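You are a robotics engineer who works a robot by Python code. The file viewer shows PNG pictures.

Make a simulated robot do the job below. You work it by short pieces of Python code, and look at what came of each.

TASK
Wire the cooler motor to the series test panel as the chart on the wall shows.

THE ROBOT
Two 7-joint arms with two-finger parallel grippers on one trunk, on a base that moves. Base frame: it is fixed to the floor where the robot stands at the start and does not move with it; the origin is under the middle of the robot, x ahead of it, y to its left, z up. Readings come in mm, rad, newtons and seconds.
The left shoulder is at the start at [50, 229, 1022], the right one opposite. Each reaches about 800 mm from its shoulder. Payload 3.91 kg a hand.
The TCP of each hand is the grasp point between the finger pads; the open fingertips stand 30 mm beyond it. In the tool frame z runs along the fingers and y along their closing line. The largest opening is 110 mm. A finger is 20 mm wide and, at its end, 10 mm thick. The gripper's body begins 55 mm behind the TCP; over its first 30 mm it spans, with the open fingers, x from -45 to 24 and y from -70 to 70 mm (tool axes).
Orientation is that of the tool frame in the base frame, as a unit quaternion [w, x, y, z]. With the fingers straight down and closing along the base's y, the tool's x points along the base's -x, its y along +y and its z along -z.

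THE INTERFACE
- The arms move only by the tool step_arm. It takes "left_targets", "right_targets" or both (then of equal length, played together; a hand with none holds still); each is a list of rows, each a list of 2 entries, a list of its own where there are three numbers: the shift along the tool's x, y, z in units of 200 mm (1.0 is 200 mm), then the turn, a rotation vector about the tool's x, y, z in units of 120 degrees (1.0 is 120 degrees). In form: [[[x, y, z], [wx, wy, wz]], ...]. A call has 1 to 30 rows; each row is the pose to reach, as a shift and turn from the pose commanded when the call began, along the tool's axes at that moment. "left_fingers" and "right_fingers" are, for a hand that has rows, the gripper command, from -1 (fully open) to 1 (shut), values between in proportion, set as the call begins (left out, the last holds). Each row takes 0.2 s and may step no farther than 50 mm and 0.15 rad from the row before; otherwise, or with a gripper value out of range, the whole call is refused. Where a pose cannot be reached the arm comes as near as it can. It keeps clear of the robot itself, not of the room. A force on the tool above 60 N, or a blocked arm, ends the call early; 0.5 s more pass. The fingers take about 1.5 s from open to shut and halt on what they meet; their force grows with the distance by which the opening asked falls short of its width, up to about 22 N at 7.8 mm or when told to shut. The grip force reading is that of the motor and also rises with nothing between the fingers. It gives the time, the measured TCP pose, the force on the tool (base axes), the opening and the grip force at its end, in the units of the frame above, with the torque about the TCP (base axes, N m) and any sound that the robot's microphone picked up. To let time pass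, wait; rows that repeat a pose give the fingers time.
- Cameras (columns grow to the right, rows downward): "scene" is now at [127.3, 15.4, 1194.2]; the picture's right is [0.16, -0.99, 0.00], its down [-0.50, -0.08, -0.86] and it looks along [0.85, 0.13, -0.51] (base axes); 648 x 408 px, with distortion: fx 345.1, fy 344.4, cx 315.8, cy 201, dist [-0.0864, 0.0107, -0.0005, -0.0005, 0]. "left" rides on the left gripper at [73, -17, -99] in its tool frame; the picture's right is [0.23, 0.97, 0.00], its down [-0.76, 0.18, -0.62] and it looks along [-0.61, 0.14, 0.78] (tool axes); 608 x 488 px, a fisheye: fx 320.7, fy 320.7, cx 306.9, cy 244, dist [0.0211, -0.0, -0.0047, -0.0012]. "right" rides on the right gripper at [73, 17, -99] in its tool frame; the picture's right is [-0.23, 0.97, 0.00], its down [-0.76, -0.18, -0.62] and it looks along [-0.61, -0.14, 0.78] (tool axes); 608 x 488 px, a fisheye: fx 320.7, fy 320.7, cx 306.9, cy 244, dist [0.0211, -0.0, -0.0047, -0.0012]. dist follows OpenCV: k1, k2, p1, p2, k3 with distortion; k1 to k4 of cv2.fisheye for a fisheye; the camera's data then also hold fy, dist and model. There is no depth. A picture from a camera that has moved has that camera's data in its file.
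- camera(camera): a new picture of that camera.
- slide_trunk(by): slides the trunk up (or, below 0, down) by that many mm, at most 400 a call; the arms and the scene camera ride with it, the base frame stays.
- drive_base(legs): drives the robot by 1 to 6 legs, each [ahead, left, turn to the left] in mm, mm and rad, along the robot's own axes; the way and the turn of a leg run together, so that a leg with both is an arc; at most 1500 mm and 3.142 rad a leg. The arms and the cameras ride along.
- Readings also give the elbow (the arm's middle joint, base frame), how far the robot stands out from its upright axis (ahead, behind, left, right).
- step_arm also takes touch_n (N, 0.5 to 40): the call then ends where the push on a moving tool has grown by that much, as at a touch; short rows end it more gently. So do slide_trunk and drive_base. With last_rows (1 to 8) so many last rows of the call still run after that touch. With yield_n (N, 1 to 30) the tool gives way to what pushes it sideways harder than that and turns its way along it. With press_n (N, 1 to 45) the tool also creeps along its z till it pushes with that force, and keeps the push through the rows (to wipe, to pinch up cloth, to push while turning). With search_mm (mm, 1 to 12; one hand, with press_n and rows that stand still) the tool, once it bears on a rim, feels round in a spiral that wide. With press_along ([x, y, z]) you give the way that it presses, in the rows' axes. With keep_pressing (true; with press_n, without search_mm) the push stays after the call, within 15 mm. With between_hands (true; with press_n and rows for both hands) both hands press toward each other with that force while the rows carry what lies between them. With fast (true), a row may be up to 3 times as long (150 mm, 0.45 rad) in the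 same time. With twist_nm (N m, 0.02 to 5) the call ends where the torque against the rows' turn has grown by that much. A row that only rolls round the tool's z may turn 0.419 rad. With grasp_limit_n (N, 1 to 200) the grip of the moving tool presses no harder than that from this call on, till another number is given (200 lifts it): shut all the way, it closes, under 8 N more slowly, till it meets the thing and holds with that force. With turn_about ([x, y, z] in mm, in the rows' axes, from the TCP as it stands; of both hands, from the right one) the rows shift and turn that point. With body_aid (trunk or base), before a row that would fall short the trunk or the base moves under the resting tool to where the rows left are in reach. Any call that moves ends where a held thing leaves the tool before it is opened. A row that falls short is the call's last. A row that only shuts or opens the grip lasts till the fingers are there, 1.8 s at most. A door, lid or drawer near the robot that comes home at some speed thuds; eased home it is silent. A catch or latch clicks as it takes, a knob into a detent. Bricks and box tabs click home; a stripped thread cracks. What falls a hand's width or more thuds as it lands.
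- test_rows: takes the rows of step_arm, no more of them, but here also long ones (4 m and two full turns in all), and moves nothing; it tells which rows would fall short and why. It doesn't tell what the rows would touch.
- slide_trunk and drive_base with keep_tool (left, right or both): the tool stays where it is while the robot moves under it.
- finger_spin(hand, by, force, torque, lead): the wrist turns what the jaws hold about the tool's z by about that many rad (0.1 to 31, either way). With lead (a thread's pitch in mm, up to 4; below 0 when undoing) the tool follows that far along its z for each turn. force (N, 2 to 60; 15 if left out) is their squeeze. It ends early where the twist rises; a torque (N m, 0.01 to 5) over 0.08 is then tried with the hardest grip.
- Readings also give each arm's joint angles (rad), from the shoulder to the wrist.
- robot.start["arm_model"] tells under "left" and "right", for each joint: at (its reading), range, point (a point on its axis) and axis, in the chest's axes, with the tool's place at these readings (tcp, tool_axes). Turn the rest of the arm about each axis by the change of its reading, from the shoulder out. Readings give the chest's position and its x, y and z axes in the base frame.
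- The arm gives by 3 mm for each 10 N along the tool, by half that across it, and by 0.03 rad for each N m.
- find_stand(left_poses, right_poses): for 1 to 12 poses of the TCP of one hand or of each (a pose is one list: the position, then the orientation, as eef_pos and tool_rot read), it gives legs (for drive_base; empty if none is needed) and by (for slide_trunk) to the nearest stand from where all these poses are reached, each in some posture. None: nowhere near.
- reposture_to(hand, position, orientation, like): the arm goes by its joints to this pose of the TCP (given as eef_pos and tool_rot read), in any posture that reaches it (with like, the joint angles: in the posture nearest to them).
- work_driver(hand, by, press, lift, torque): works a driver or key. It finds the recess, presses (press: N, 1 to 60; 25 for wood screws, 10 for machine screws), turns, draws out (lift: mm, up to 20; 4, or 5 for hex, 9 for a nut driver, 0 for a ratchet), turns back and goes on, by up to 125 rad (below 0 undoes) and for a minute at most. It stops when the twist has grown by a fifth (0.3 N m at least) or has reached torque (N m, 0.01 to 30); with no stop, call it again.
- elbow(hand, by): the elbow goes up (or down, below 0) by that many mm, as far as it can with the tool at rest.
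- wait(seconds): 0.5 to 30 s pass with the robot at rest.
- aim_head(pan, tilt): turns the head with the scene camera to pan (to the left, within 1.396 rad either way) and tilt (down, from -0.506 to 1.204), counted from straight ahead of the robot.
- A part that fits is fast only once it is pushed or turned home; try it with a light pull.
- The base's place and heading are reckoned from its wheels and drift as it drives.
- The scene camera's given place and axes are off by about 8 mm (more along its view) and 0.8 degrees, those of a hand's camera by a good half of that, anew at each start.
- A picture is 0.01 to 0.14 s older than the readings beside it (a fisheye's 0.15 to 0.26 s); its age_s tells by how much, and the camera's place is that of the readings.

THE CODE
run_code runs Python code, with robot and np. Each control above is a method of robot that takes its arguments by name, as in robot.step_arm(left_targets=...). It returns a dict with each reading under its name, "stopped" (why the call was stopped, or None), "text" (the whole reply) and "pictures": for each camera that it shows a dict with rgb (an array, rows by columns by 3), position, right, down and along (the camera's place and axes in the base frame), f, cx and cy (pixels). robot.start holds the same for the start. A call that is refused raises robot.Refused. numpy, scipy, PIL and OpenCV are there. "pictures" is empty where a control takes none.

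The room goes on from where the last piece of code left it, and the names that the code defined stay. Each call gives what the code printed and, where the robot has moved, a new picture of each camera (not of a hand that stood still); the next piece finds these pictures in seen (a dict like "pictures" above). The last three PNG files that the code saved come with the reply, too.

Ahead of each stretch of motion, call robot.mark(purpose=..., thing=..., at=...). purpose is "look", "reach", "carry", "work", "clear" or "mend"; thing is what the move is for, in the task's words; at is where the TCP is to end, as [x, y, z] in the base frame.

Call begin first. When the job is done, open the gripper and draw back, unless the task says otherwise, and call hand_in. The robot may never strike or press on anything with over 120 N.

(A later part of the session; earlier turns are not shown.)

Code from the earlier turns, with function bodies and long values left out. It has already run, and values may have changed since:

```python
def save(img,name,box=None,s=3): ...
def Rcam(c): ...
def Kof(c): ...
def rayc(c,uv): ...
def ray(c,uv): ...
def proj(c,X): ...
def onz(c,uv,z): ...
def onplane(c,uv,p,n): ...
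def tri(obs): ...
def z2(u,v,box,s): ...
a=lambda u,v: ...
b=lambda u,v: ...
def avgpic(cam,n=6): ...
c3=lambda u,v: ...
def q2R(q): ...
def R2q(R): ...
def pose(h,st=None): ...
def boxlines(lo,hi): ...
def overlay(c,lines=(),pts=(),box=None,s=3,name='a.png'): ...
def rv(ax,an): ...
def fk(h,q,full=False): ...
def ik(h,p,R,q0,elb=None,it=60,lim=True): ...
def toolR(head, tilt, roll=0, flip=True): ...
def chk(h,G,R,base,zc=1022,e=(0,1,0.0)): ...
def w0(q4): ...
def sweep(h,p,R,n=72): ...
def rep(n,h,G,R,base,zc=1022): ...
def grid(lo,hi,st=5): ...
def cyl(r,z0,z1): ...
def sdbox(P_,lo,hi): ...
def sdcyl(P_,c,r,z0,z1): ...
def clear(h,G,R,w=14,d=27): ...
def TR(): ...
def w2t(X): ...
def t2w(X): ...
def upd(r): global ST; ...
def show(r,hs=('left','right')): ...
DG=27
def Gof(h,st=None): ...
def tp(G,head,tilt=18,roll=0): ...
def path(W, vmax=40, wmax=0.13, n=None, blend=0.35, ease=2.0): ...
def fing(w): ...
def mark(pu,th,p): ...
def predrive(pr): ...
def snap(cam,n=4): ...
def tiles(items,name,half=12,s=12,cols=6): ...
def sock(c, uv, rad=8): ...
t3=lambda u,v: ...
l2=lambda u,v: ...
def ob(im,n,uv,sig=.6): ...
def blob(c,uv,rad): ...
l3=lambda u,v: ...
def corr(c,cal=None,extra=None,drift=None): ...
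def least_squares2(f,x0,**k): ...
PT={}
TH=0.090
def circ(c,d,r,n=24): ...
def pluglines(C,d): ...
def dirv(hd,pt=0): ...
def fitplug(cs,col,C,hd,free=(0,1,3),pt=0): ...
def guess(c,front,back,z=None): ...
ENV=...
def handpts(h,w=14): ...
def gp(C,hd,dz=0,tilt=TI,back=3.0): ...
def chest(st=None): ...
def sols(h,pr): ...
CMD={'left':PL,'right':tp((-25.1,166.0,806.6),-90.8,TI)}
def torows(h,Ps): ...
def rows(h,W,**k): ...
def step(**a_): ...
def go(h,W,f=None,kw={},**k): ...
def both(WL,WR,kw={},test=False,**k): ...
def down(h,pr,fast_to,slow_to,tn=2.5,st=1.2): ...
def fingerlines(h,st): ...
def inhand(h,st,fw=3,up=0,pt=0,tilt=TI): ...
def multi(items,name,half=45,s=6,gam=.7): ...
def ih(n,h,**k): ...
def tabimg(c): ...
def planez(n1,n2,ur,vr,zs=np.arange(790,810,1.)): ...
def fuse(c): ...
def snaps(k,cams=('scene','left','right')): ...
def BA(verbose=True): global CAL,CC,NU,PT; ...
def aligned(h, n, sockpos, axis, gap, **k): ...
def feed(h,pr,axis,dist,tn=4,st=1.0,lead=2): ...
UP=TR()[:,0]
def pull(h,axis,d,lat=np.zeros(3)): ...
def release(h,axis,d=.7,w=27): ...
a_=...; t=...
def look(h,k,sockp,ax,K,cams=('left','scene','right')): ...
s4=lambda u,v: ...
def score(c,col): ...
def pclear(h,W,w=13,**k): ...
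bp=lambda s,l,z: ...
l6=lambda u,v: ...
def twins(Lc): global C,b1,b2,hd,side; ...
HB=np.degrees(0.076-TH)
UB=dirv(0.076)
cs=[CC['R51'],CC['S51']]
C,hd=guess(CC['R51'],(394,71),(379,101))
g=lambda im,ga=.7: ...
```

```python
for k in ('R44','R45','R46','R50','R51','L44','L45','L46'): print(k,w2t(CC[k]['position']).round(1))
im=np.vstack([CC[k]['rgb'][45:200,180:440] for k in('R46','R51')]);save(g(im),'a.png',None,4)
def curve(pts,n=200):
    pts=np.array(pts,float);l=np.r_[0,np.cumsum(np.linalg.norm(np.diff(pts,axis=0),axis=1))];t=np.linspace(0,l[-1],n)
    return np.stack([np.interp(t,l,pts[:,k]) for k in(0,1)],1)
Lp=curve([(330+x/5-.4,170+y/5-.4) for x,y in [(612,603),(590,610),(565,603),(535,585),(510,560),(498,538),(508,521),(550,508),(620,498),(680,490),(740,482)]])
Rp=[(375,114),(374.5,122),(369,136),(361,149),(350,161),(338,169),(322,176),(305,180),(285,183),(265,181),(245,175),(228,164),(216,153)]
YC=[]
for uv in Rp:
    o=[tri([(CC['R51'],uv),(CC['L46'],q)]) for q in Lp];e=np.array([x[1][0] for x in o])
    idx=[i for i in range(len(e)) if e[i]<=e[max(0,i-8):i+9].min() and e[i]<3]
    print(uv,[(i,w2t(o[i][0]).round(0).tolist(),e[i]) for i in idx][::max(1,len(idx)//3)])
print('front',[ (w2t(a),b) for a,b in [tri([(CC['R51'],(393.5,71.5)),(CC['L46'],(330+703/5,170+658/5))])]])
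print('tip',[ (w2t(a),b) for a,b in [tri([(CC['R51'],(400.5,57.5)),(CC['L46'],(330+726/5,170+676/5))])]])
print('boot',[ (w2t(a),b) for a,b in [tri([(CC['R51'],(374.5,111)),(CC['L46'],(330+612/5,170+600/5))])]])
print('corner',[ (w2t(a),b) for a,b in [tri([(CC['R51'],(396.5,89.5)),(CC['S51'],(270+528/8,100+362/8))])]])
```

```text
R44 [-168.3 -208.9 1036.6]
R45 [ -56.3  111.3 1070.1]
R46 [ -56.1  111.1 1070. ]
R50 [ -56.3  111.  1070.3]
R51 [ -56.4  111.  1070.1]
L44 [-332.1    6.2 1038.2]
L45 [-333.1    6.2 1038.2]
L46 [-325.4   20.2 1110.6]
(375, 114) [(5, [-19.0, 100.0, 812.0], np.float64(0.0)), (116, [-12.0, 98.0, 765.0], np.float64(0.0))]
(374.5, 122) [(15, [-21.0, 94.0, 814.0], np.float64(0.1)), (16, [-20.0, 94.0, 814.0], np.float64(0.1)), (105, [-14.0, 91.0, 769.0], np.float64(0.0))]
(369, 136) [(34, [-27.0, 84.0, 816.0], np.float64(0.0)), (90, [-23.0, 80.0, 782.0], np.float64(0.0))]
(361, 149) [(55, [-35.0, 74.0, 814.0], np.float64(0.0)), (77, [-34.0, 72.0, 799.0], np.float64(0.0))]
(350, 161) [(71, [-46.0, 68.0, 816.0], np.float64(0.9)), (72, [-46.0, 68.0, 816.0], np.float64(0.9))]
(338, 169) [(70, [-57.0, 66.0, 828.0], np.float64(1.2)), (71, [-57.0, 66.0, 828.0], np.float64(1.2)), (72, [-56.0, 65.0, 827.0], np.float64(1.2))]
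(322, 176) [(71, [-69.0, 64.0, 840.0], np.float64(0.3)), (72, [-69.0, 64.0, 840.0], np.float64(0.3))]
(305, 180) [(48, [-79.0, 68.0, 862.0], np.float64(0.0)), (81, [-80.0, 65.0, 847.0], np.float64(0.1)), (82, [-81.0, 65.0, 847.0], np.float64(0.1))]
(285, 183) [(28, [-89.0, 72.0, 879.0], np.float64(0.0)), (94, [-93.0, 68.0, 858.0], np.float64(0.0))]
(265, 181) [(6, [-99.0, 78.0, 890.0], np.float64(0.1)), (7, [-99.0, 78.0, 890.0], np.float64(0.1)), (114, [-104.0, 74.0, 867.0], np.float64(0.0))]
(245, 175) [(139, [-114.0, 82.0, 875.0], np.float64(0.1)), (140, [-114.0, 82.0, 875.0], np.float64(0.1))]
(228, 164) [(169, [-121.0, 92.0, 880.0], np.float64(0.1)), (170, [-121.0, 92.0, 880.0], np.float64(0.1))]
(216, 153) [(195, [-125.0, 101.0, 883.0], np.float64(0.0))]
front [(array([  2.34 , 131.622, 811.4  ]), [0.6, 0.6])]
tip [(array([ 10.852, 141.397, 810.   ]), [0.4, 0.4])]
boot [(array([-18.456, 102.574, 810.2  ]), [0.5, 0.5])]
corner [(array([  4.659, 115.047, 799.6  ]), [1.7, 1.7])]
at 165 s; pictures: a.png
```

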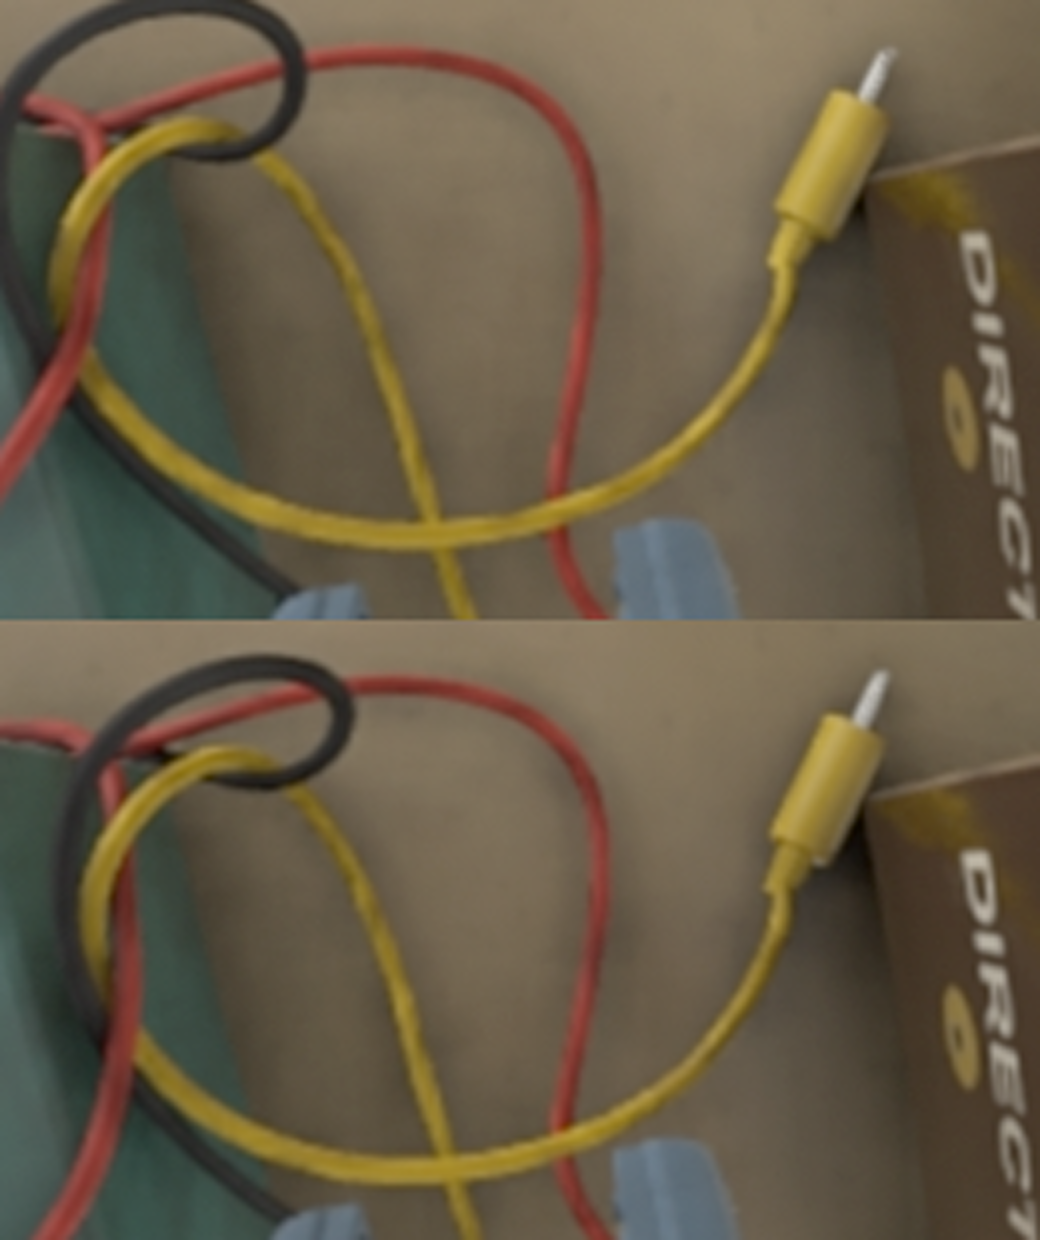

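```python
save(g(CC['R44']['rgb']),'a.png',None,2)
p,R=pose('right',CC['R44']['st']);print(w2t(p+R[:,2]*DG),(TR().T@R).round(2))
for hd in (10,20,30):
  for ti in (0,5,10):
    for ro in (0,6,12):
      print(hd,ti,ro,[x for x in clear('left',(-43,69,815),toolR(hd,ti,ro),24)][:3])
print({k:w2t(v).round(1) for k,v in PT.items()})
print(np.degrees(np.arctan2(UP[1],UP[0])-TH))
```

```text
[ -59.43  -195.297  948.984] [[-0.94  0.    0.34]
 [ 0.12  0.94  0.32]
 [-0.32  0.34 -0.88]]
10 0 0 [(-5, 'bump', 'panel'), (2, 'flange', 'panel'), (10, 'body', 'panel')]
10 0 6 [(-3, 'bump', 'panel'), (4, 'flange', 'panel'), (12, 'body', 'panel')]
10 0 12 [(-2, 'bump', 'panel'), (7, 'flange', 'panel'), (13, 'body', 'panel')]
10 5 0 [(3, 'bump', 'panel'), (14, 'flange', 'panel'), (17, 'body', 'panel')]
10 5 6 [(4, 'bump', 'panel'), (16, 'flange', 'panel'), (19, 'body', 'panel')]
10 5 12 [(6, 'bump', 'panel'), (19, 'flange', 'panel'), (20, 'body', 'panel')]
10 10 0 [(11, 'bump', 'panel'), (20, 'cam', 'box'), (25, 'body', 'panel')]
10 10 6 [(12, 'bump', 'panel'), (21, 'cam', 'box'), (26, 'body', 'panel')]
10 10 12 [(14, 'bump', 'panel'), (20, 'cam', 'box'), (28, 'body', 'panel')]
20 0 0 [(-8, 'bump', 'panel'), (1, 'body', 'panel'), (2, 'flange', 'panel')]
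20 0 6 [(-4, 'bump', 'panel'), (4, 'body', 'panel'), (7, 'flange', 'panel')]
20 0 12 [(-1, 'bump', 'panel'), (8, 'body', 'panel'), (12, 'flange', 'panel')]
20 5 0 [(0, 'bump', 'panel'), (8, 'body', 'panel'), (13, 'flange', 'panel')]
20 5 6 [(3, 'bump', 'panel'), (11, 'body', 'panel'), (18, 'flange', 'panel')]
20 5 12 [(6, 'bump', 'panel'), (14, 'body', 'panel'), (23, 'flange', 'panel')]
20 10 0 [(7, 'bump', 'panel'), (15, 'body', 'panel'), (20, 'cam', 'box')]
20 10 6 [(11, 'bump', 'panel'), (18, 'body', 'panel'), (21, 'cam', 'box')]
20 10 12 [(14, 'bump', 'panel'), (20, 'cam', 'box'), (21, 'body', 'panel')]
30 0 0 [(-8, 'bump', 'panel'), (-6, 'body', 'panel'), (2, 'flange', 'panel')]
30 0 6 [(-4, 'bump', 'panel'), (-2, 'body', 'panel'), (9, 'flange', 'panel')]
30 0 12 [(1, 'bump', 'panel'), (3, 'body', 'panel'), (16, 'flange', 'panel')]
30 5 0 [(-2, 'bump', 'panel'), (0, 'body', 'panel'), (12, 'flange', 'panel')]
30 5 6 [(3, 'bump', 'panel'), (5, 'body', 'panel'), (20, 'flange', 'panel')]
30 5 12 [(8, 'bump', 'panel'), (9, 'body', 'panel'), (23, 'fing', 'panel')]
30 10 0 [(5, 'bump', 'panel'), (6, 'body', 'panel'), (21, 'cam', 'box')]
30 10 6 [(10, 'bump', 'panel'), (11, 'body', 'panel'), (21, 'cam', 'box')]
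30 10 12 [(15, 'bump', 'panel'), (16, 'body', 'panel'), (20, 'body', 'box')]
{'CAP': array([   0.2, -147.3,  850. ]), 'COMMON': array([-207.5,   61.6,  849.2]), 'DIRECT': array([  1.5,  72. , 850. ]), 'LAMP': array([  1. ,  -1.1, 850. ]), 'NEUTRAL': array([  0.6, -74.2, 850. ]), 'R1t': array([ 80.3, 499.2, 806.1]), 'R2t': array([109.7, 470.2, 805.8]), 'RUN': array([-208.3,    1.7,  849.2]), 'START': array([-206.7,  121.5,  849.2]), 'Y1t': array([-26.1, 136.4, 806. ]), 'Y2t': array([  9.7, 135.9, 806.2]), 'bBBL': array([-137.4,  154.2,  800.5]), 'bBFL': array([-205.5,  155.3,  800.7]), 'bTBL': array([-137.9,  154.7,  893.3]), 'bTBR': array([-140.4,  -33.2,  893.7]), 'bTFL': array([-204.9,  155.1,  892.9]), 'bTFR': array([-206.8,  -32. ,  893.4]), 'pBFL': array([  3.9, 114.5, 800.6]), 'pTBL': array([127. , 115.5, 948.1]), 'pTFL': array([  3.9, 115.5, 947.9]), 'pTFR': array([   3.5, -191.8,  948.1]), 'tFR': array([-251. , -206.2,  800.3])}
-7.951386703658792e-16
at 165 s; pictures: a.png
```

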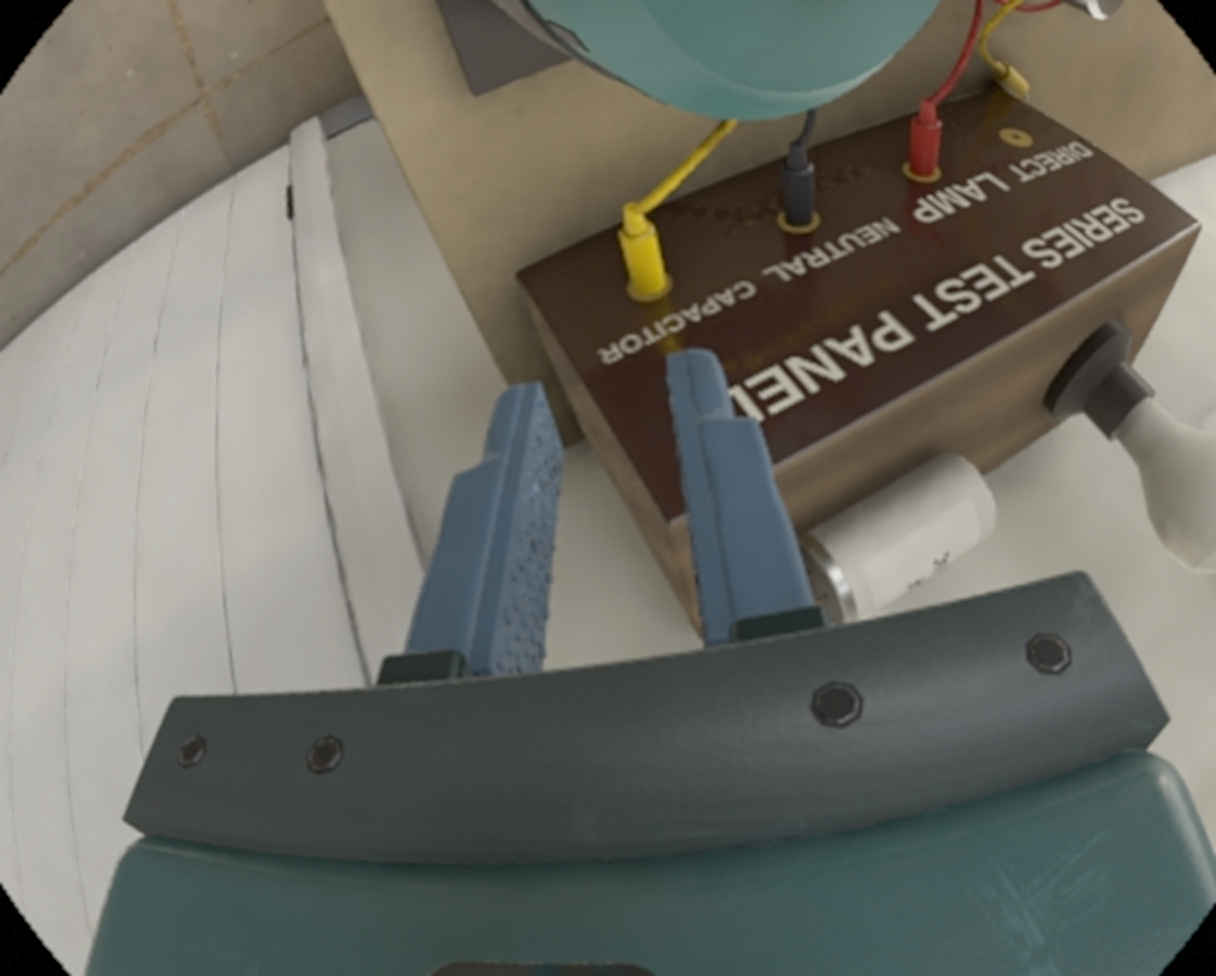

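```python
from scipy.spatial import cKDTree
WR=[tp((-72,10,1000),-90,-18,0),tp((-78,-190,1030),-90,-28,-5)]
WL=[tp((-226,6,905),np.degrees(HB-TH) if abs(HB)<.5 else HB,3,12),tp((-205,25,950),3,4,12),tp((-62,66,945),18,10,8),tp((-46,68,868),18,10,6)]
PR=path([CMD['right']]+WR,n=11);PL=path([CMD['left']]+WL,n=19,ease=3.5);PR=PR+[PR[-1]]*(len(PL)-len(PR))
dd=[cKDTree(a[0]+handpts('left',22)@a[1].T).query(b[0]+handpts('right',26)@b[1].T)[0].min().round() for a,b in zip(PL,PR)]
print(HB,dd);cl=pclear('left',WL,22);cr=pclear('right',WR,26)
a_=dict(left_targets=torows('left',PL),right_targets=torows('right',PR));t=robot.test_rows(**a_)['text'];print(t)
if min(dd)>35 and cr>5 and 'short' not in t:
    mark('reach','yellow lead (its plug lies against the panel corner)',WL[-1][0])
    r=step(**a_);snaps(52)
    save(g(CC['L52']['rgb']),'a.png',None,2);save(g(CC['R52']['rgb']),'b.png',None,2)
```

```text
Traceback (most recent call last):
  File "code83", line 5, in <module>
    dd=[cKDTree(a[0]+handpts('left',22)@a[1].T).query(b[0]+handpts('right',26)@b[1].T)[0].min().round() for a,b in zip(PL,PR)]
                     ~~~~~~~~~~~~~~~~~~^~~~~~~
ValueError: matmul: Input operand 0 does not have enough dimensions (has 0, gufunc core with signature (n?,k),(k,m?)->(n?,m?) requires 1)
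at 165 s; pictures: none, as the robot has not moved
```

```python
HP=lambda h,w:np.vstack(list(handpts(h,w).values()))
dd=[float(cKDTree(a[0]+HP('left',22)@a[1].T).query(b[0]+HP('right',26)@b[1].T)[0].min().round()) for a,b in zip(PL,PR)]
print(HB,dd);cl=pclear('left',WL,22);cr=pclear('right',WR,26)
a_=dict(left_targets=torows('left',PL),right_targets=torows('right',PR));t=robot.test_rows(**a_)['text'];print(t)
print([w2t(p+R[:,2]*DG).round().tolist() for p,R in PL])
if min(dd)>35 and cr>5 and cl>0 and t.count('every row')>=1 and 'fall short' not in t:
    mark('reach','yellow lead (its plug lies against the panel corner)',WL[-1][0])
    r=step(**a_);snaps(52)
    save(g(CC['L52']['rgb']),'a.png',None,2);save(g(CC['R52']['rgb']),'b.png',None,2)
```

```text
-0.8021409131831524 [57.0, 59.0, 62.0, 71.0, 80.0, 86.0, 108.0, 124.0, 151.0, 175.0, 182.0, 183.0, 186.0, 188.0, 190.0, 191.0, 192.0, 193.0, 194.0]
left [(6, ('fing', 'box')), (19, ('bump', 'panel')), (24, ('body', 'box')), (24, ('body', 'panel'))]
right [(36, ('body', 'lamp')), (44, ('fing', 'shaft')), (52, ('fing', 'box')), (55, ('flange', 'lamp'))]
every row is in reach
[[-224.0, 2.0, 850.0], [-225.0, 2.0, 860.0], [-225.0, 4.0, 875.0], [-225.0, 6.0, 896.0], [-221.0, 11.0, 916.0], [-212.0, 18.0, 934.0], [-200.0, 26.0, 947.0], [-181.0, 32.0, 949.0], [-160.0, 38.0, 948.0], [-139.0, 44.0, 948.0], [-118.0, 50.0, 947.0], [-97.0, 56.0, 946.0], [-77.0, 62.0, 944.0], [-63.0, 65.0, 934.0], [-56.0, 67.0, 916.0], [-52.0, 67.0, 896.0], [-49.0, 68.0, 880.0], [-47.0, 68.0, 871.0], [-46.0, 68.0, 868.0]]
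left meas-cmd [ 0.5 -0.4  1.8] [-0.25 -0.17 -0.04]
right meas-cmd [ 2.1 -2.2 -0.4] [ 0.41 -0.23  0.  ]
t 169.2 stopped None
left tcp [831.8  74.6 896.2] G [-45.4  67.4 869.8] F [-0.6, 0.0, -0.3] T [-0.01, -0.01, -0.04] open 19.6 0.1 
   q [1.852, -0.014, -1.772, 1.267, -1.417, 1.358, -1.559] elb [-207.  355. 1105.]
right tcp [ 829.4 -200.4 1053.3] G [ -75.8 -192.1 1029.7] F [0.0, -0.5, 0.5] T [0.0, 0.0, -0.01] open 26.3 0.1 
   q [2.129, 1.096, -1.744, 1.346, -0.935, 1.703, -1.211] elb [-369. -348. 1104.]
{'trunk travel left (down, up)': [-244.0, 259.0], 'robot x, y, heading': [322.9, 111.6, 0.095], 'stands out': [538.0, 295.0, 295.0, 556.0], 'chest position': [323.1, 107.3, 1024.7], 'head pan, tilt': [0.0, 0.852]}
at 169 s; pictures: scene, right, left, a.png, b.png
```

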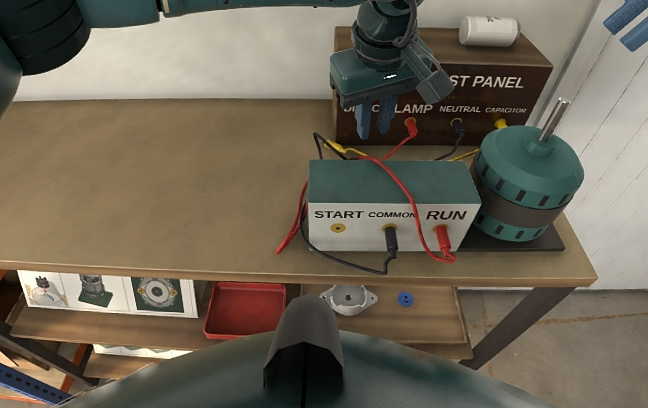

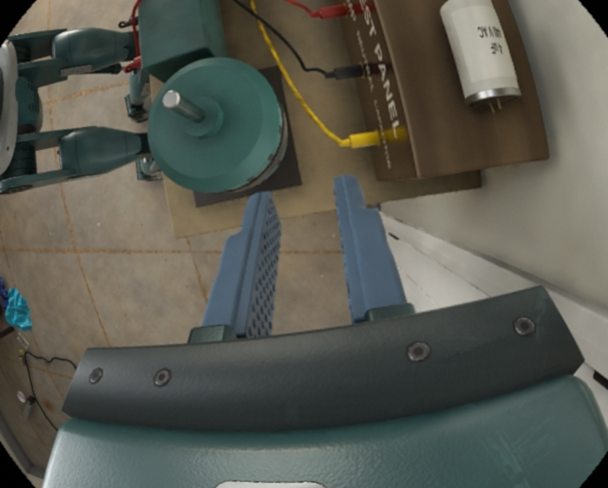

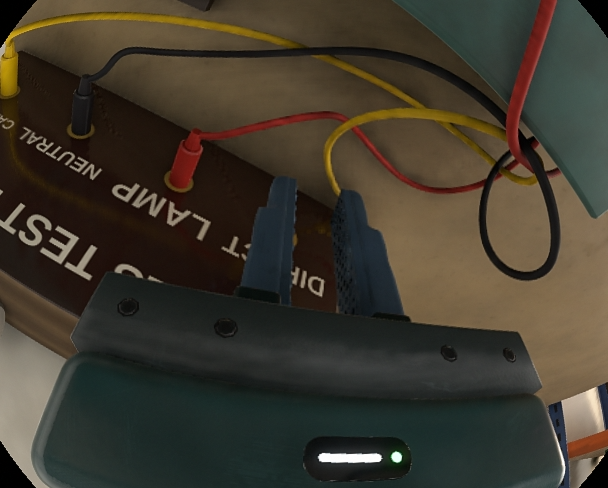

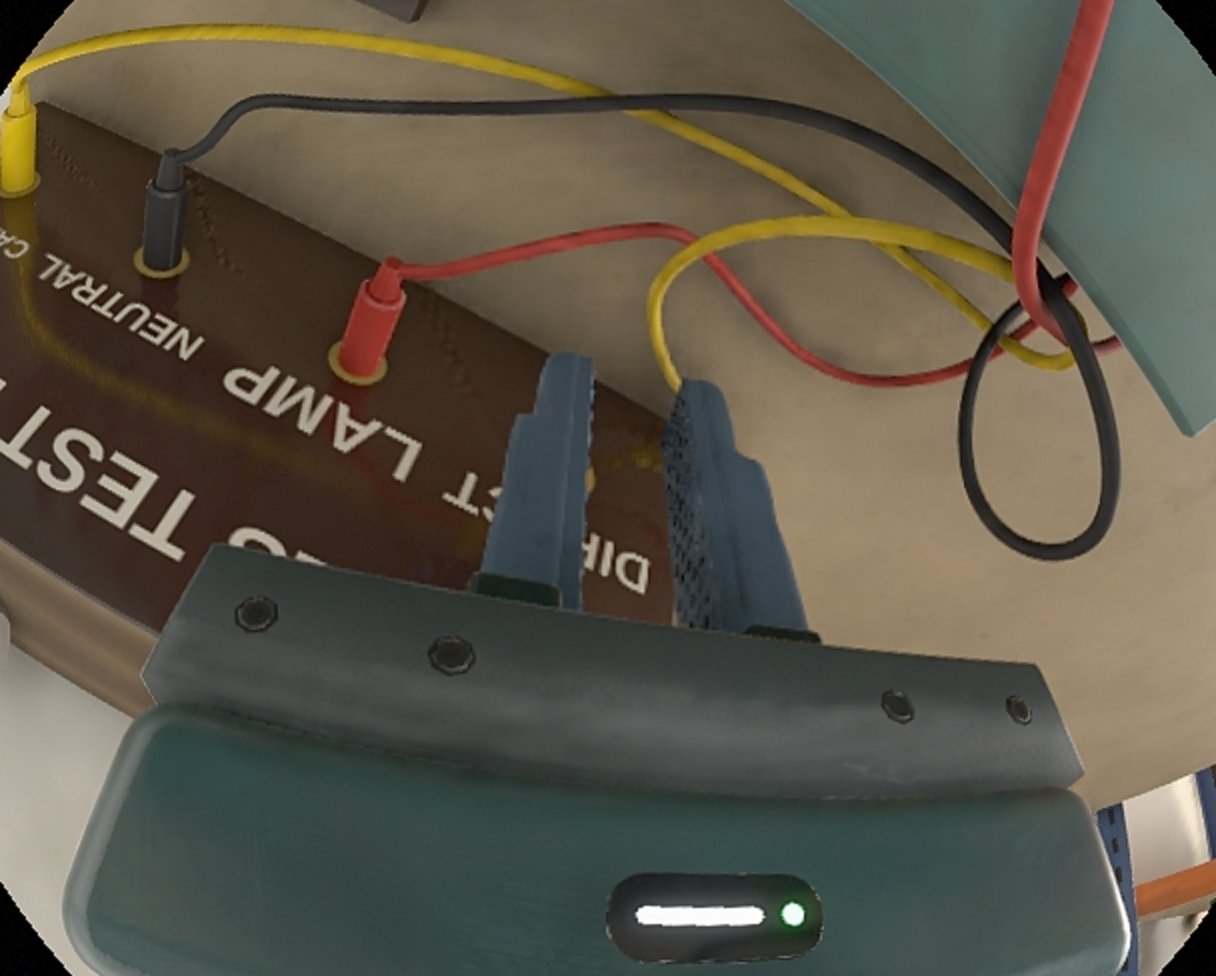

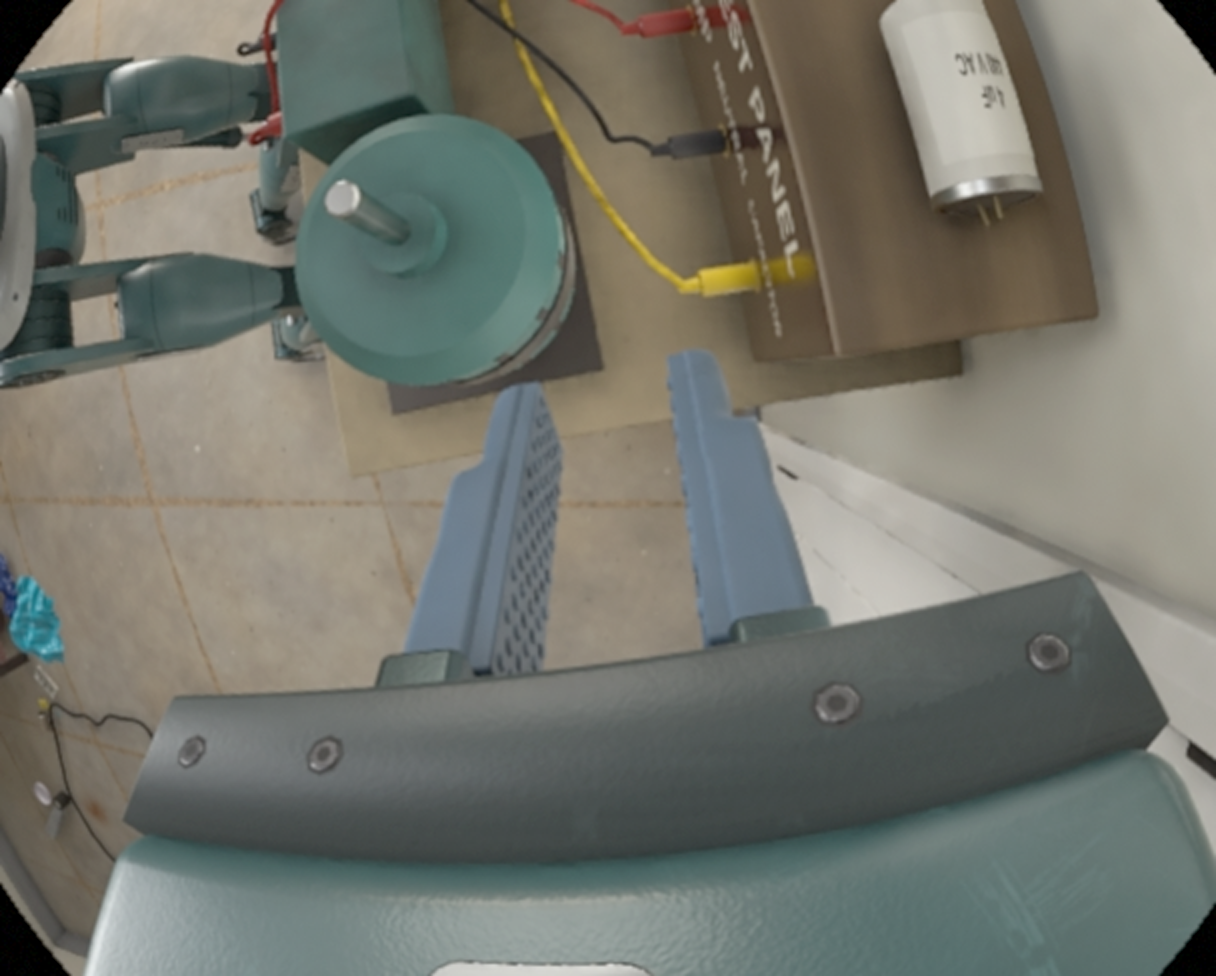

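```python
def match(cA,A,cB,B,tol=3):
    Bp=curve(B)
    for uv in A:
        o=[tri([(cA,uv),(cB,q)]) for q in Bp];e=np.array([x[1][0] for x in o])
        idx=[i for i in range(len(e)) if e[i]<=e[max(0,i-8):i+9].min() and e[i]<tol];idx=[i for j,i in enumerate(idx) if j==0 or i-idx[j-1]>3]
        print(uv,[(i,w2t(o[i][0]).round(0).tolist(),float(e[i])) for i in idx])
h2=lambda P:[(x/2-.25,y/2-.25) for x,y in P]
print('yellow');match(CC['R51'],Rp,CC['L52'],h2([(676,385),(662,350),(655,310),(662,280),(690,252),(740,233),(820,224),(900,235),(960,252),(1010,270)]))
print('red');match(CC['R51'],h2([(665,410),(645,375),(643,340),(650,290),(657,230),(655,180),(630,140),(570,122)]),CC['L52'],h2([(400,270),(450,270),(520,252),(600,234),(660,229),(690,240),(730,280),(770,330),(820,365),(880,381),(950,372)]))
print('black');match(CC['R51'],h2([(395,230),(402,170),(440,125),(490,112),(528,130),(520,160),(490,172)]),CC['L52'],h2([(1020,255),(1065,310),(1098,390),(1112,470),(1098,530),(1055,553),(1000,530),(968,470),(968,400),(990,340),(1020,310)]))
print('redtop');match(CC['R51'],h2([(270,530),(330,465),(385,400),(410,345),(422,270),(418,180)]),CC['L52'],h2([(1098,0),(1065,110),(1035,200),(1023,260),(1030,300),(1058,335)]))
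p,R=tp((-43,70,814),20,9,6)
for k,X in handpts('left',20).items():
    Y=np.array([w2t(x) for x in p+X@R.T]);print(k,Y.min(0).round(),Y.max(0).round())
```

```text
yellow
(375, 114) [(0, [-16.0, 98.0, 804.0], 2.4), (53, [-1.0, 95.0, 693.0], 0.0)]
(374.5, 122) [(0, [-20.0, 93.0, 812.0], 0.5), (47, [-7.0, 87.0, 722.0], 0.1)]
(369, 136) [(14, [-26.0, 83.0, 810.0], 0.0), (36, [-22.0, 79.0, 774.0], 0.0)]
(361, 149) [(26, [-35.0, 74.0, 812.0], 0.5)]
(350, 161) [(29, [-46.0, 69.0, 827.0], 0.2)]
(338, 169) [(3, [-56.0, 72.0, 864.0], 0.0), (44, [-56.0, 64.0, 826.0], 0.0)]
(322, 176) [(0, [-65.0, 70.0, 877.0], 2.2), (57, [-69.0, 63.0, 834.0], 0.0)]
(305, 180) [(72, [-81.0, 64.0, 843.0], 0.1)]
(285, 183) [(92, [-94.0, 67.0, 854.0], 0.1)]
(265, 181) [(117, [-105.0, 73.0, 862.0], 0.1)]
(245, 175) [(148, [-115.0, 82.0, 872.0], 0.0)]
(228, 164) [(178, [-122.0, 92.0, 877.0], 0.1)]
(216, 153) [(199, [-127.0, 101.0, 879.0], 0.4)]
red
(332.25, 204.75) [(66, [-65.0, 41.0, 840.0], 0.0)]
(322.25, 187.25) [(85, [-71.0, 53.0, 830.0], 0.1)]
(321.25, 169.75) [(97, [-69.0, 65.0, 820.0], 0.1)]
(324.75, 144.75) [(115, [-62.0, 83.0, 812.0], 0.1)]
(328.25, 114.75) [(137, [-55.0, 106.0, 809.0], 0.1)]
(327.25, 89.75) [(152, [-51.0, 126.0, 802.0], 0.1)]
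(314.75, 69.75) [(170, [-58.0, 144.0, 803.0], 0.2)]
(284.75, 60.75) [(193, [-78.0, 155.0, 813.0], 0.1)]
black
(197.25, 114.75) [(69, [-121.0, 125.0, 907.0], 0.0), (75, [-119.0, 124.0, 911.0], 0.0)]
(200.75, 84.75) [(71, [-118.0, 141.0, 896.0], 0.4)]
(219.75, 62.25) [(28, [-125.0, 166.0, 828.0], 0.0), (97, [-104.0, 149.0, 902.0], 0.2)]
(244.75, 55.75) [(0, [-122.0, 182.0, 754.0], 2.2), (115, [-91.0, 150.0, 894.0], 0.1), (198, [-111.0, 172.0, 796.0], 0.1)]
(263.75, 64.75) [(137, [-85.0, 145.0, 878.0], 0.0), (172, [-92.0, 153.0, 833.0], 0.1)]
(259.75, 79.75) [(139, [-89.0, 136.0, 884.0], 0.1), (170, [-94.0, 141.0, 849.0], 0.0)]
(244.75, 85.75) [(122, [-94.0, 133.0, 902.0], 0.0), (189, [-108.0, 141.0, 837.0], 0.0)]
redtop
(134.75, 264.75) []
(164.75, 232.25) [(0, [-164.0, 65.0, 904.0], 1.1)]
(192.25, 199.75) [(95, [-143.0, 79.0, 897.0], 0.0), (164, [-132.0, 81.0, 914.0], 2.7), (199, [-130.0, 83.0, 922.0], 1.1)]
(204.75, 172.25) [(130, [-135.0, 92.0, 885.0], 0.0), (159, [-130.0, 92.0, 895.0], 1.0), (186, [-127.0, 94.0, 904.0], 0.0)]
(210.75, 134.75) [(121, [-139.0, 113.0, 848.0], 0.0), (157, [-129.0, 112.0, 868.0], 2.0), (193, [-125.0, 113.0, 884.0], 0.0)]
(208.75, 89.75) [(85, [-163.0, 159.0, 753.0], 0.0)]
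fing [-75.  45. 807.] [-25.  99. 899.]
body [-108.   10.  885.] [-16. 139. 949.]
bump [-53.  57. 900.] [ -8. 117. 949.]
cam [-161.    7.  916.] [-113.   52.  959.]
flange [-131.   34.  939.] [ -26.  123. 1074.]
at 169 s; pictures: none, as the robot has not moved
```

```python
pr=tp((-40.5,71,810.5),24,10,6)
print(pclear('left',[pr],20))
mark('reach','yellow lead near its plug',pr[0])
r=go('left',[pr],kw=dict(touch_n=4),n=8)
if not r['stopped']:
    r=step(left_targets=torows('left',[CMD['left']]),left_fingers=1)
snaps(53,('scene','left'));save(g(CC['L53']['rgb']),'a.png',None,2)
```

```text
left [(8, ('bump', 'panel')), (13, ('body', 'panel')), (16, ('cam', 'box')), (28, ('flange', 'panel'))]
8
left meas-cmd [-0.4 -0.8  2. ] [-0.14 -0.1  -0.11]
t 172.1 stopped None
left tcp [836.1  77.1 838.9] G [-40.9  70.1 812.5] F [0.4, 0.7, 0.5] T [-0.01, 0.0, -0.02] open 19.6 0.1 
   q [1.765, -0.031, -1.843, 1.258, -1.487, 1.283, -1.438] elb [-201.  347. 1077.]
{'trunk travel left (down, up)': [-244.0, 259.0], 'robot x, y, heading': [322.9, 111.6, 0.095], 'stands out': [543.0, 295.0, 295.0, 556.0], 'chest position': [323.0, 107.3, 1024.7], 'head pan, tilt': [0.0, 0.852]}
left meas-cmd [-0.5 -0.8  1.9] [-0.16  0.01 -0.12]
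t 172.9 stopped None
left tcp [836.   77.1 838.8] G [-41.   70.1 812.4] F [-0.1, 1.0, -0.8] T [0.01, -0.02, -0.02] open 2.9 21.9 
   q [1.763, -0.031, -1.843, 1.258, -1.487, 1.283, -1.436] elb [-201.  347. 1077.]
{'trunk travel left (down, up)': [-244.0, 259.0], 'robot x, y, heading': [322.9, 111.6, 0.095], 'stands out': [543.0, 295.0, 295.0, 556.0], 'chest position': [323.0, 107.3, 1024.7], 'head pan, tilt': [0.0, 0.852]}
at 173 s; pictures: scene, left, a.png
```

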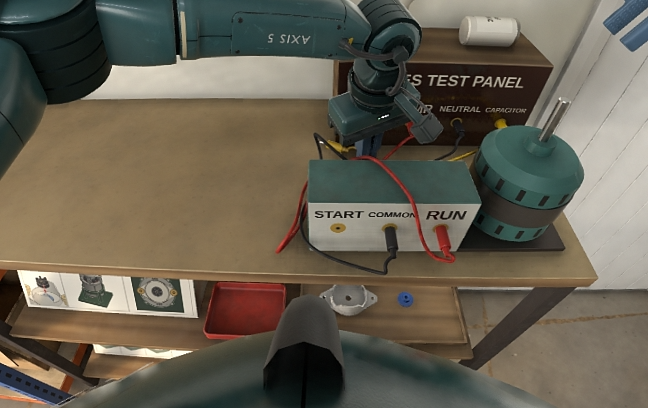

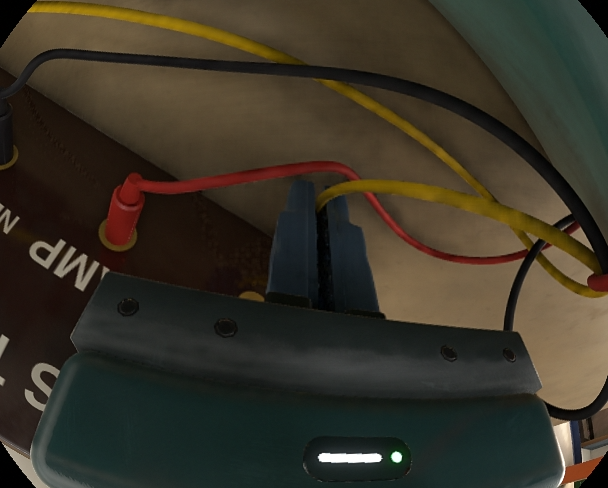

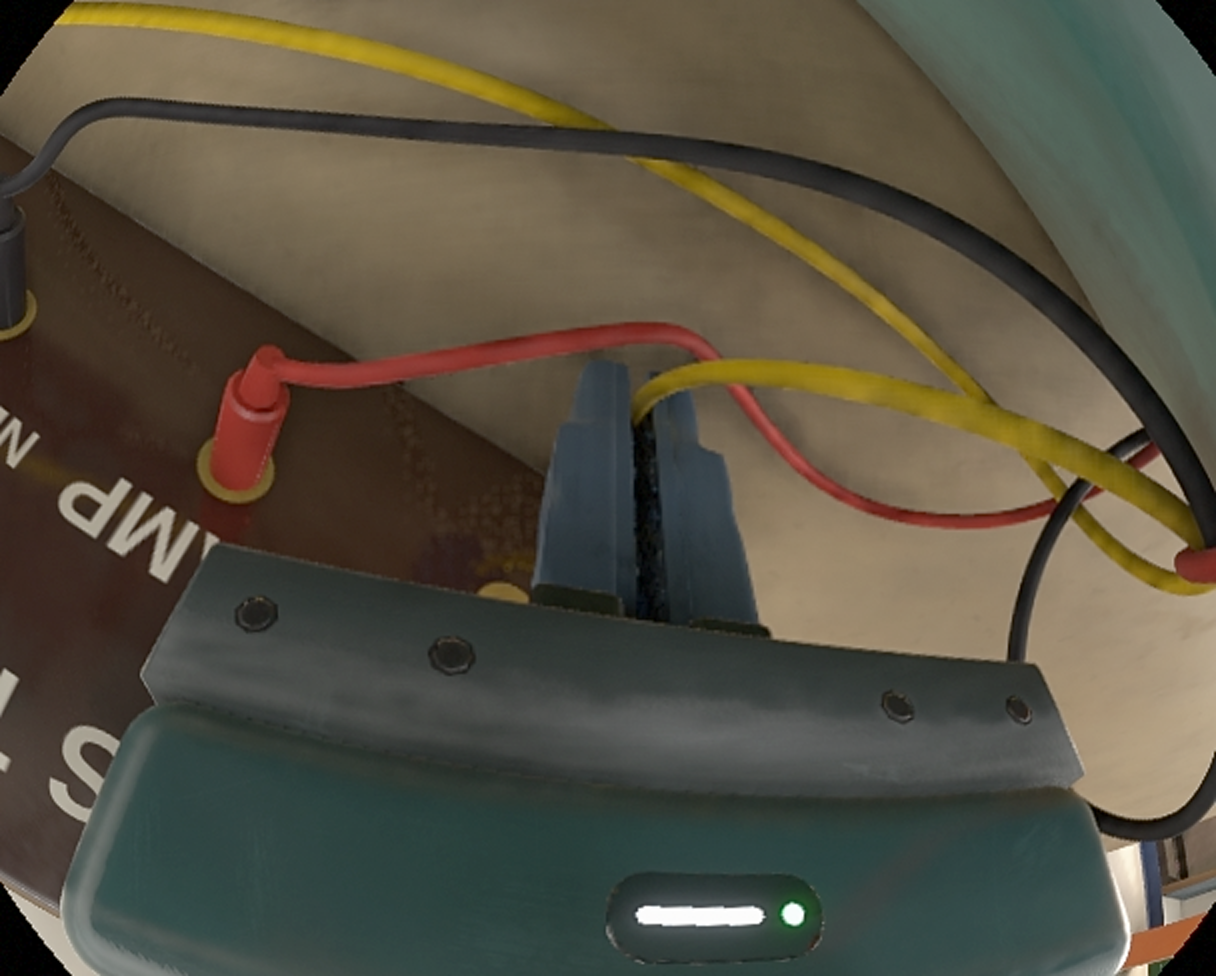

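```python
W=[tp((-47,78,856),24,9,6),tp((-46,128,872),40,6,5),tp((-40,165,862),58,3,2)]
print(pclear('left',W,4))
mark('carry','yellow plug, by its lead, to open bench',tp((-45,150,815),58,3,2)[0])
r=go('left',W,vmax=18,wmax=.1,kw=dict(touch_n=5) if 0 else {})
snaps(54,('scene','left'));save(g(CC['L54']['rgb']),'a.png',None,2);save(g(CC['S54']['rgb']),'b.png',(250,70,410,190),7)
```

```text
left [(1, ('body', 'panel')), (8, ('bump', 'panel')), (18, ('cam', 'box')), (28, ('flange', 'panel'))]
1
left meas-cmd [ 0.  -1.3  0.2] [ 0.    0.31 -0.22]
t 175.4 stopped None
left tcp [832.6 169.3 889.1] G [-40.1 163.7 862.1] F [0.1, -1.3, 0.1] T [0.0, 0.03, 0.03] open 3.3 21.9 
   q [1.864, 0.182, -1.831, 1.325, -1.299, 1.447, -1.042] elb [-208.  416. 1110.]
{'trunk travel left (down, up)': [-244.0, 259.0], 'robot x, y, heading': [322.9, 111.6, 0.095], 'stands out': [570.0, 295.0, 333.0, 556.0], 'chest position': [323.0, 107.3, 1025.0], 'head pan, tilt': [0.0, 0.852]}
at 176 s; pictures: scene, left, a.png, b.png
```

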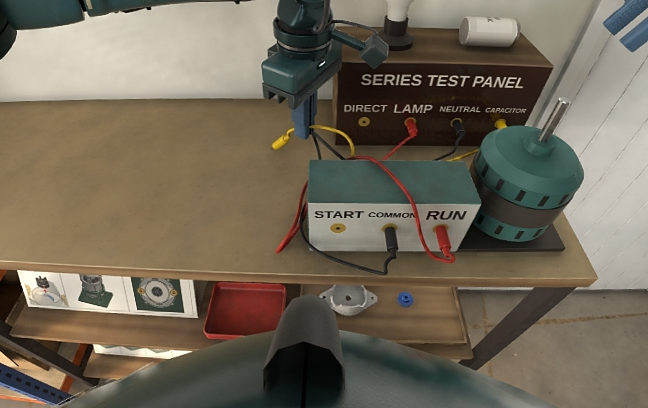

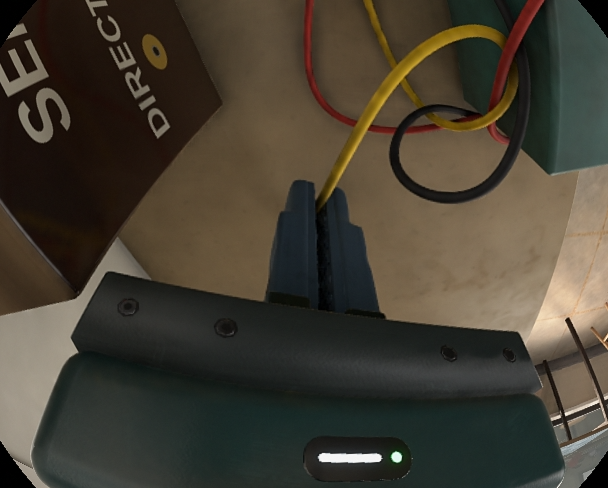

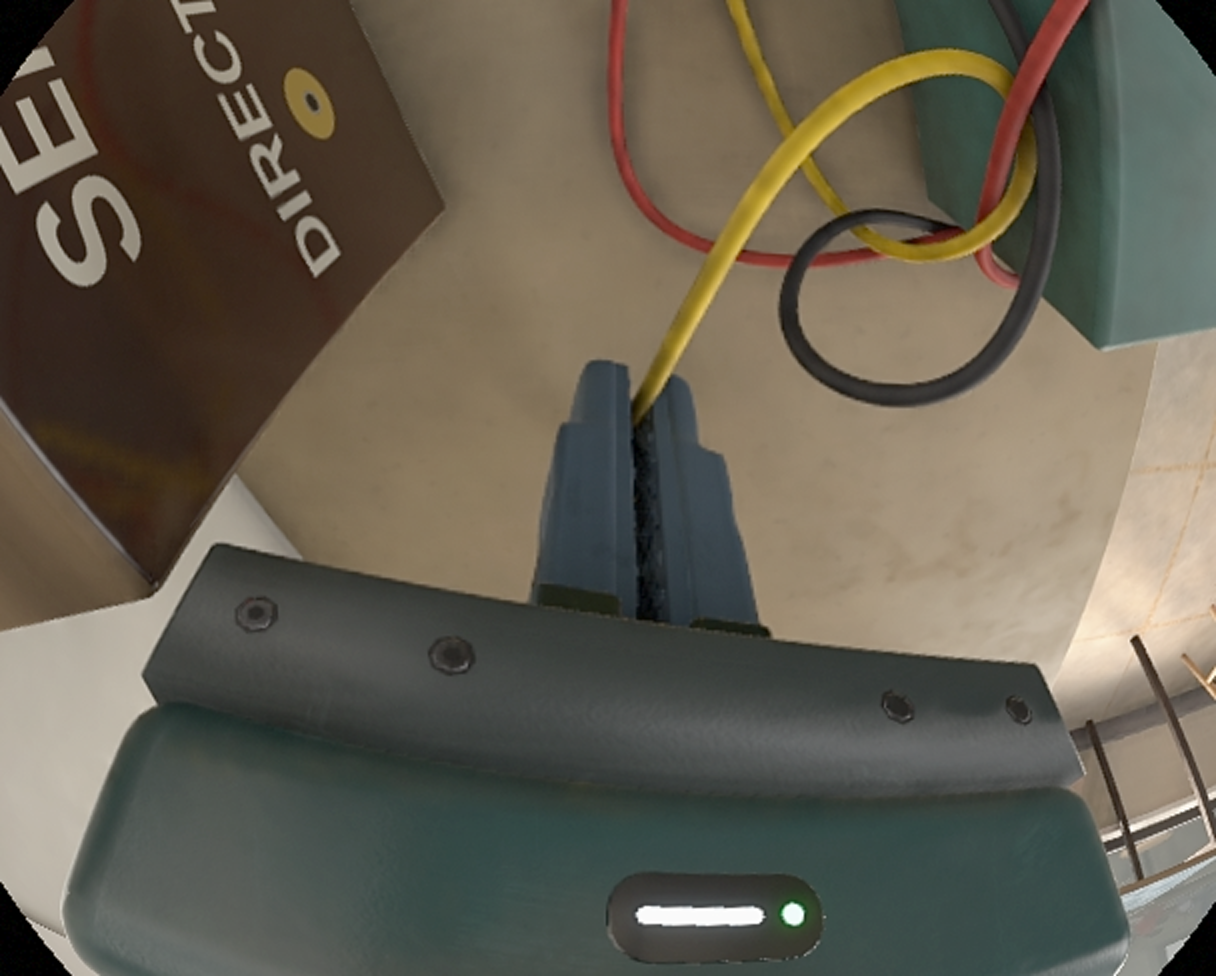

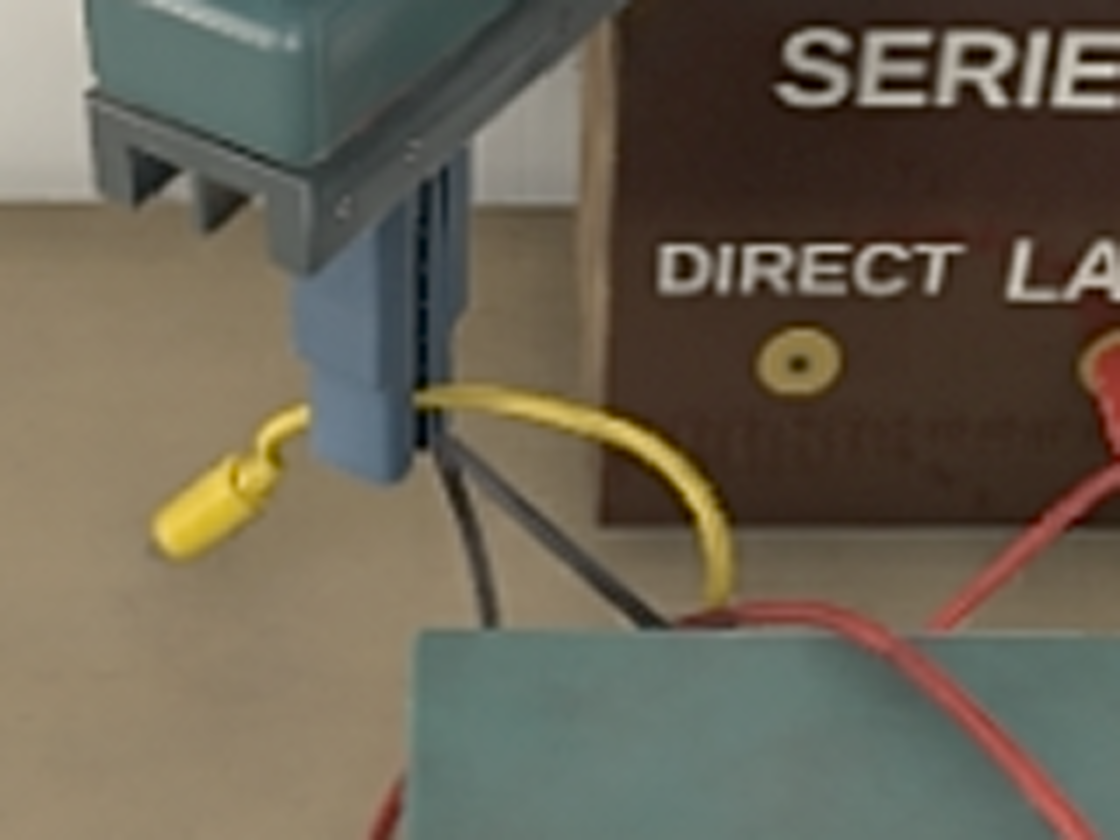

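```python
W=[tp((-45,163,848),58,3,2),tp((-52,153,820),58,3,3)]
c_=pclear('left',W,4);print(clear('left',(-52,153,820),toolR(58,3,3),26)[:3])
r=go('left',W,vmax=10,kw=dict(touch_n=4))
snaps(55,('scene','left'));save(g(CC['S55']['rgb']),'b.png',(250,70,410,190),7)
```

```text
left [(4, ('body', 'panel')), (18, ('body', 'box')), (30, ('flange', 'panel')), (47, ('bump', 'panel'))]
[(10, 'body', 'panel'), (18, 'body', 'box'), (30, 'flange', 'panel')]
left meas-cmd [-0.4 -0.8  0.7] [ 0.02 -0.12 -0.25]
t 178.1 stopped None
left tcp [820.8 156.9 847.6] G [-52.4 152.2 820.7] F [0.3, 1.0, -0.5] T [-0.01, 0.02, 0.03] open 3.2 22.1 
   q [1.808, 0.173, -1.866, 1.398, -1.367, 1.356, -0.956] elb [-206.  411. 1090.]
{'trunk travel left (down, up)': [-244.0, 259.0], 'robot x, y, heading': [322.9, 111.6, 0.095], 'stands out': [556.0, 295.0, 329.0, 556.0], 'chest position': [323.0, 107.2, 1025.0], 'head pan, tilt': [0.0, 0.852]}
at 178 s; pictures: scene, left, b.png
```

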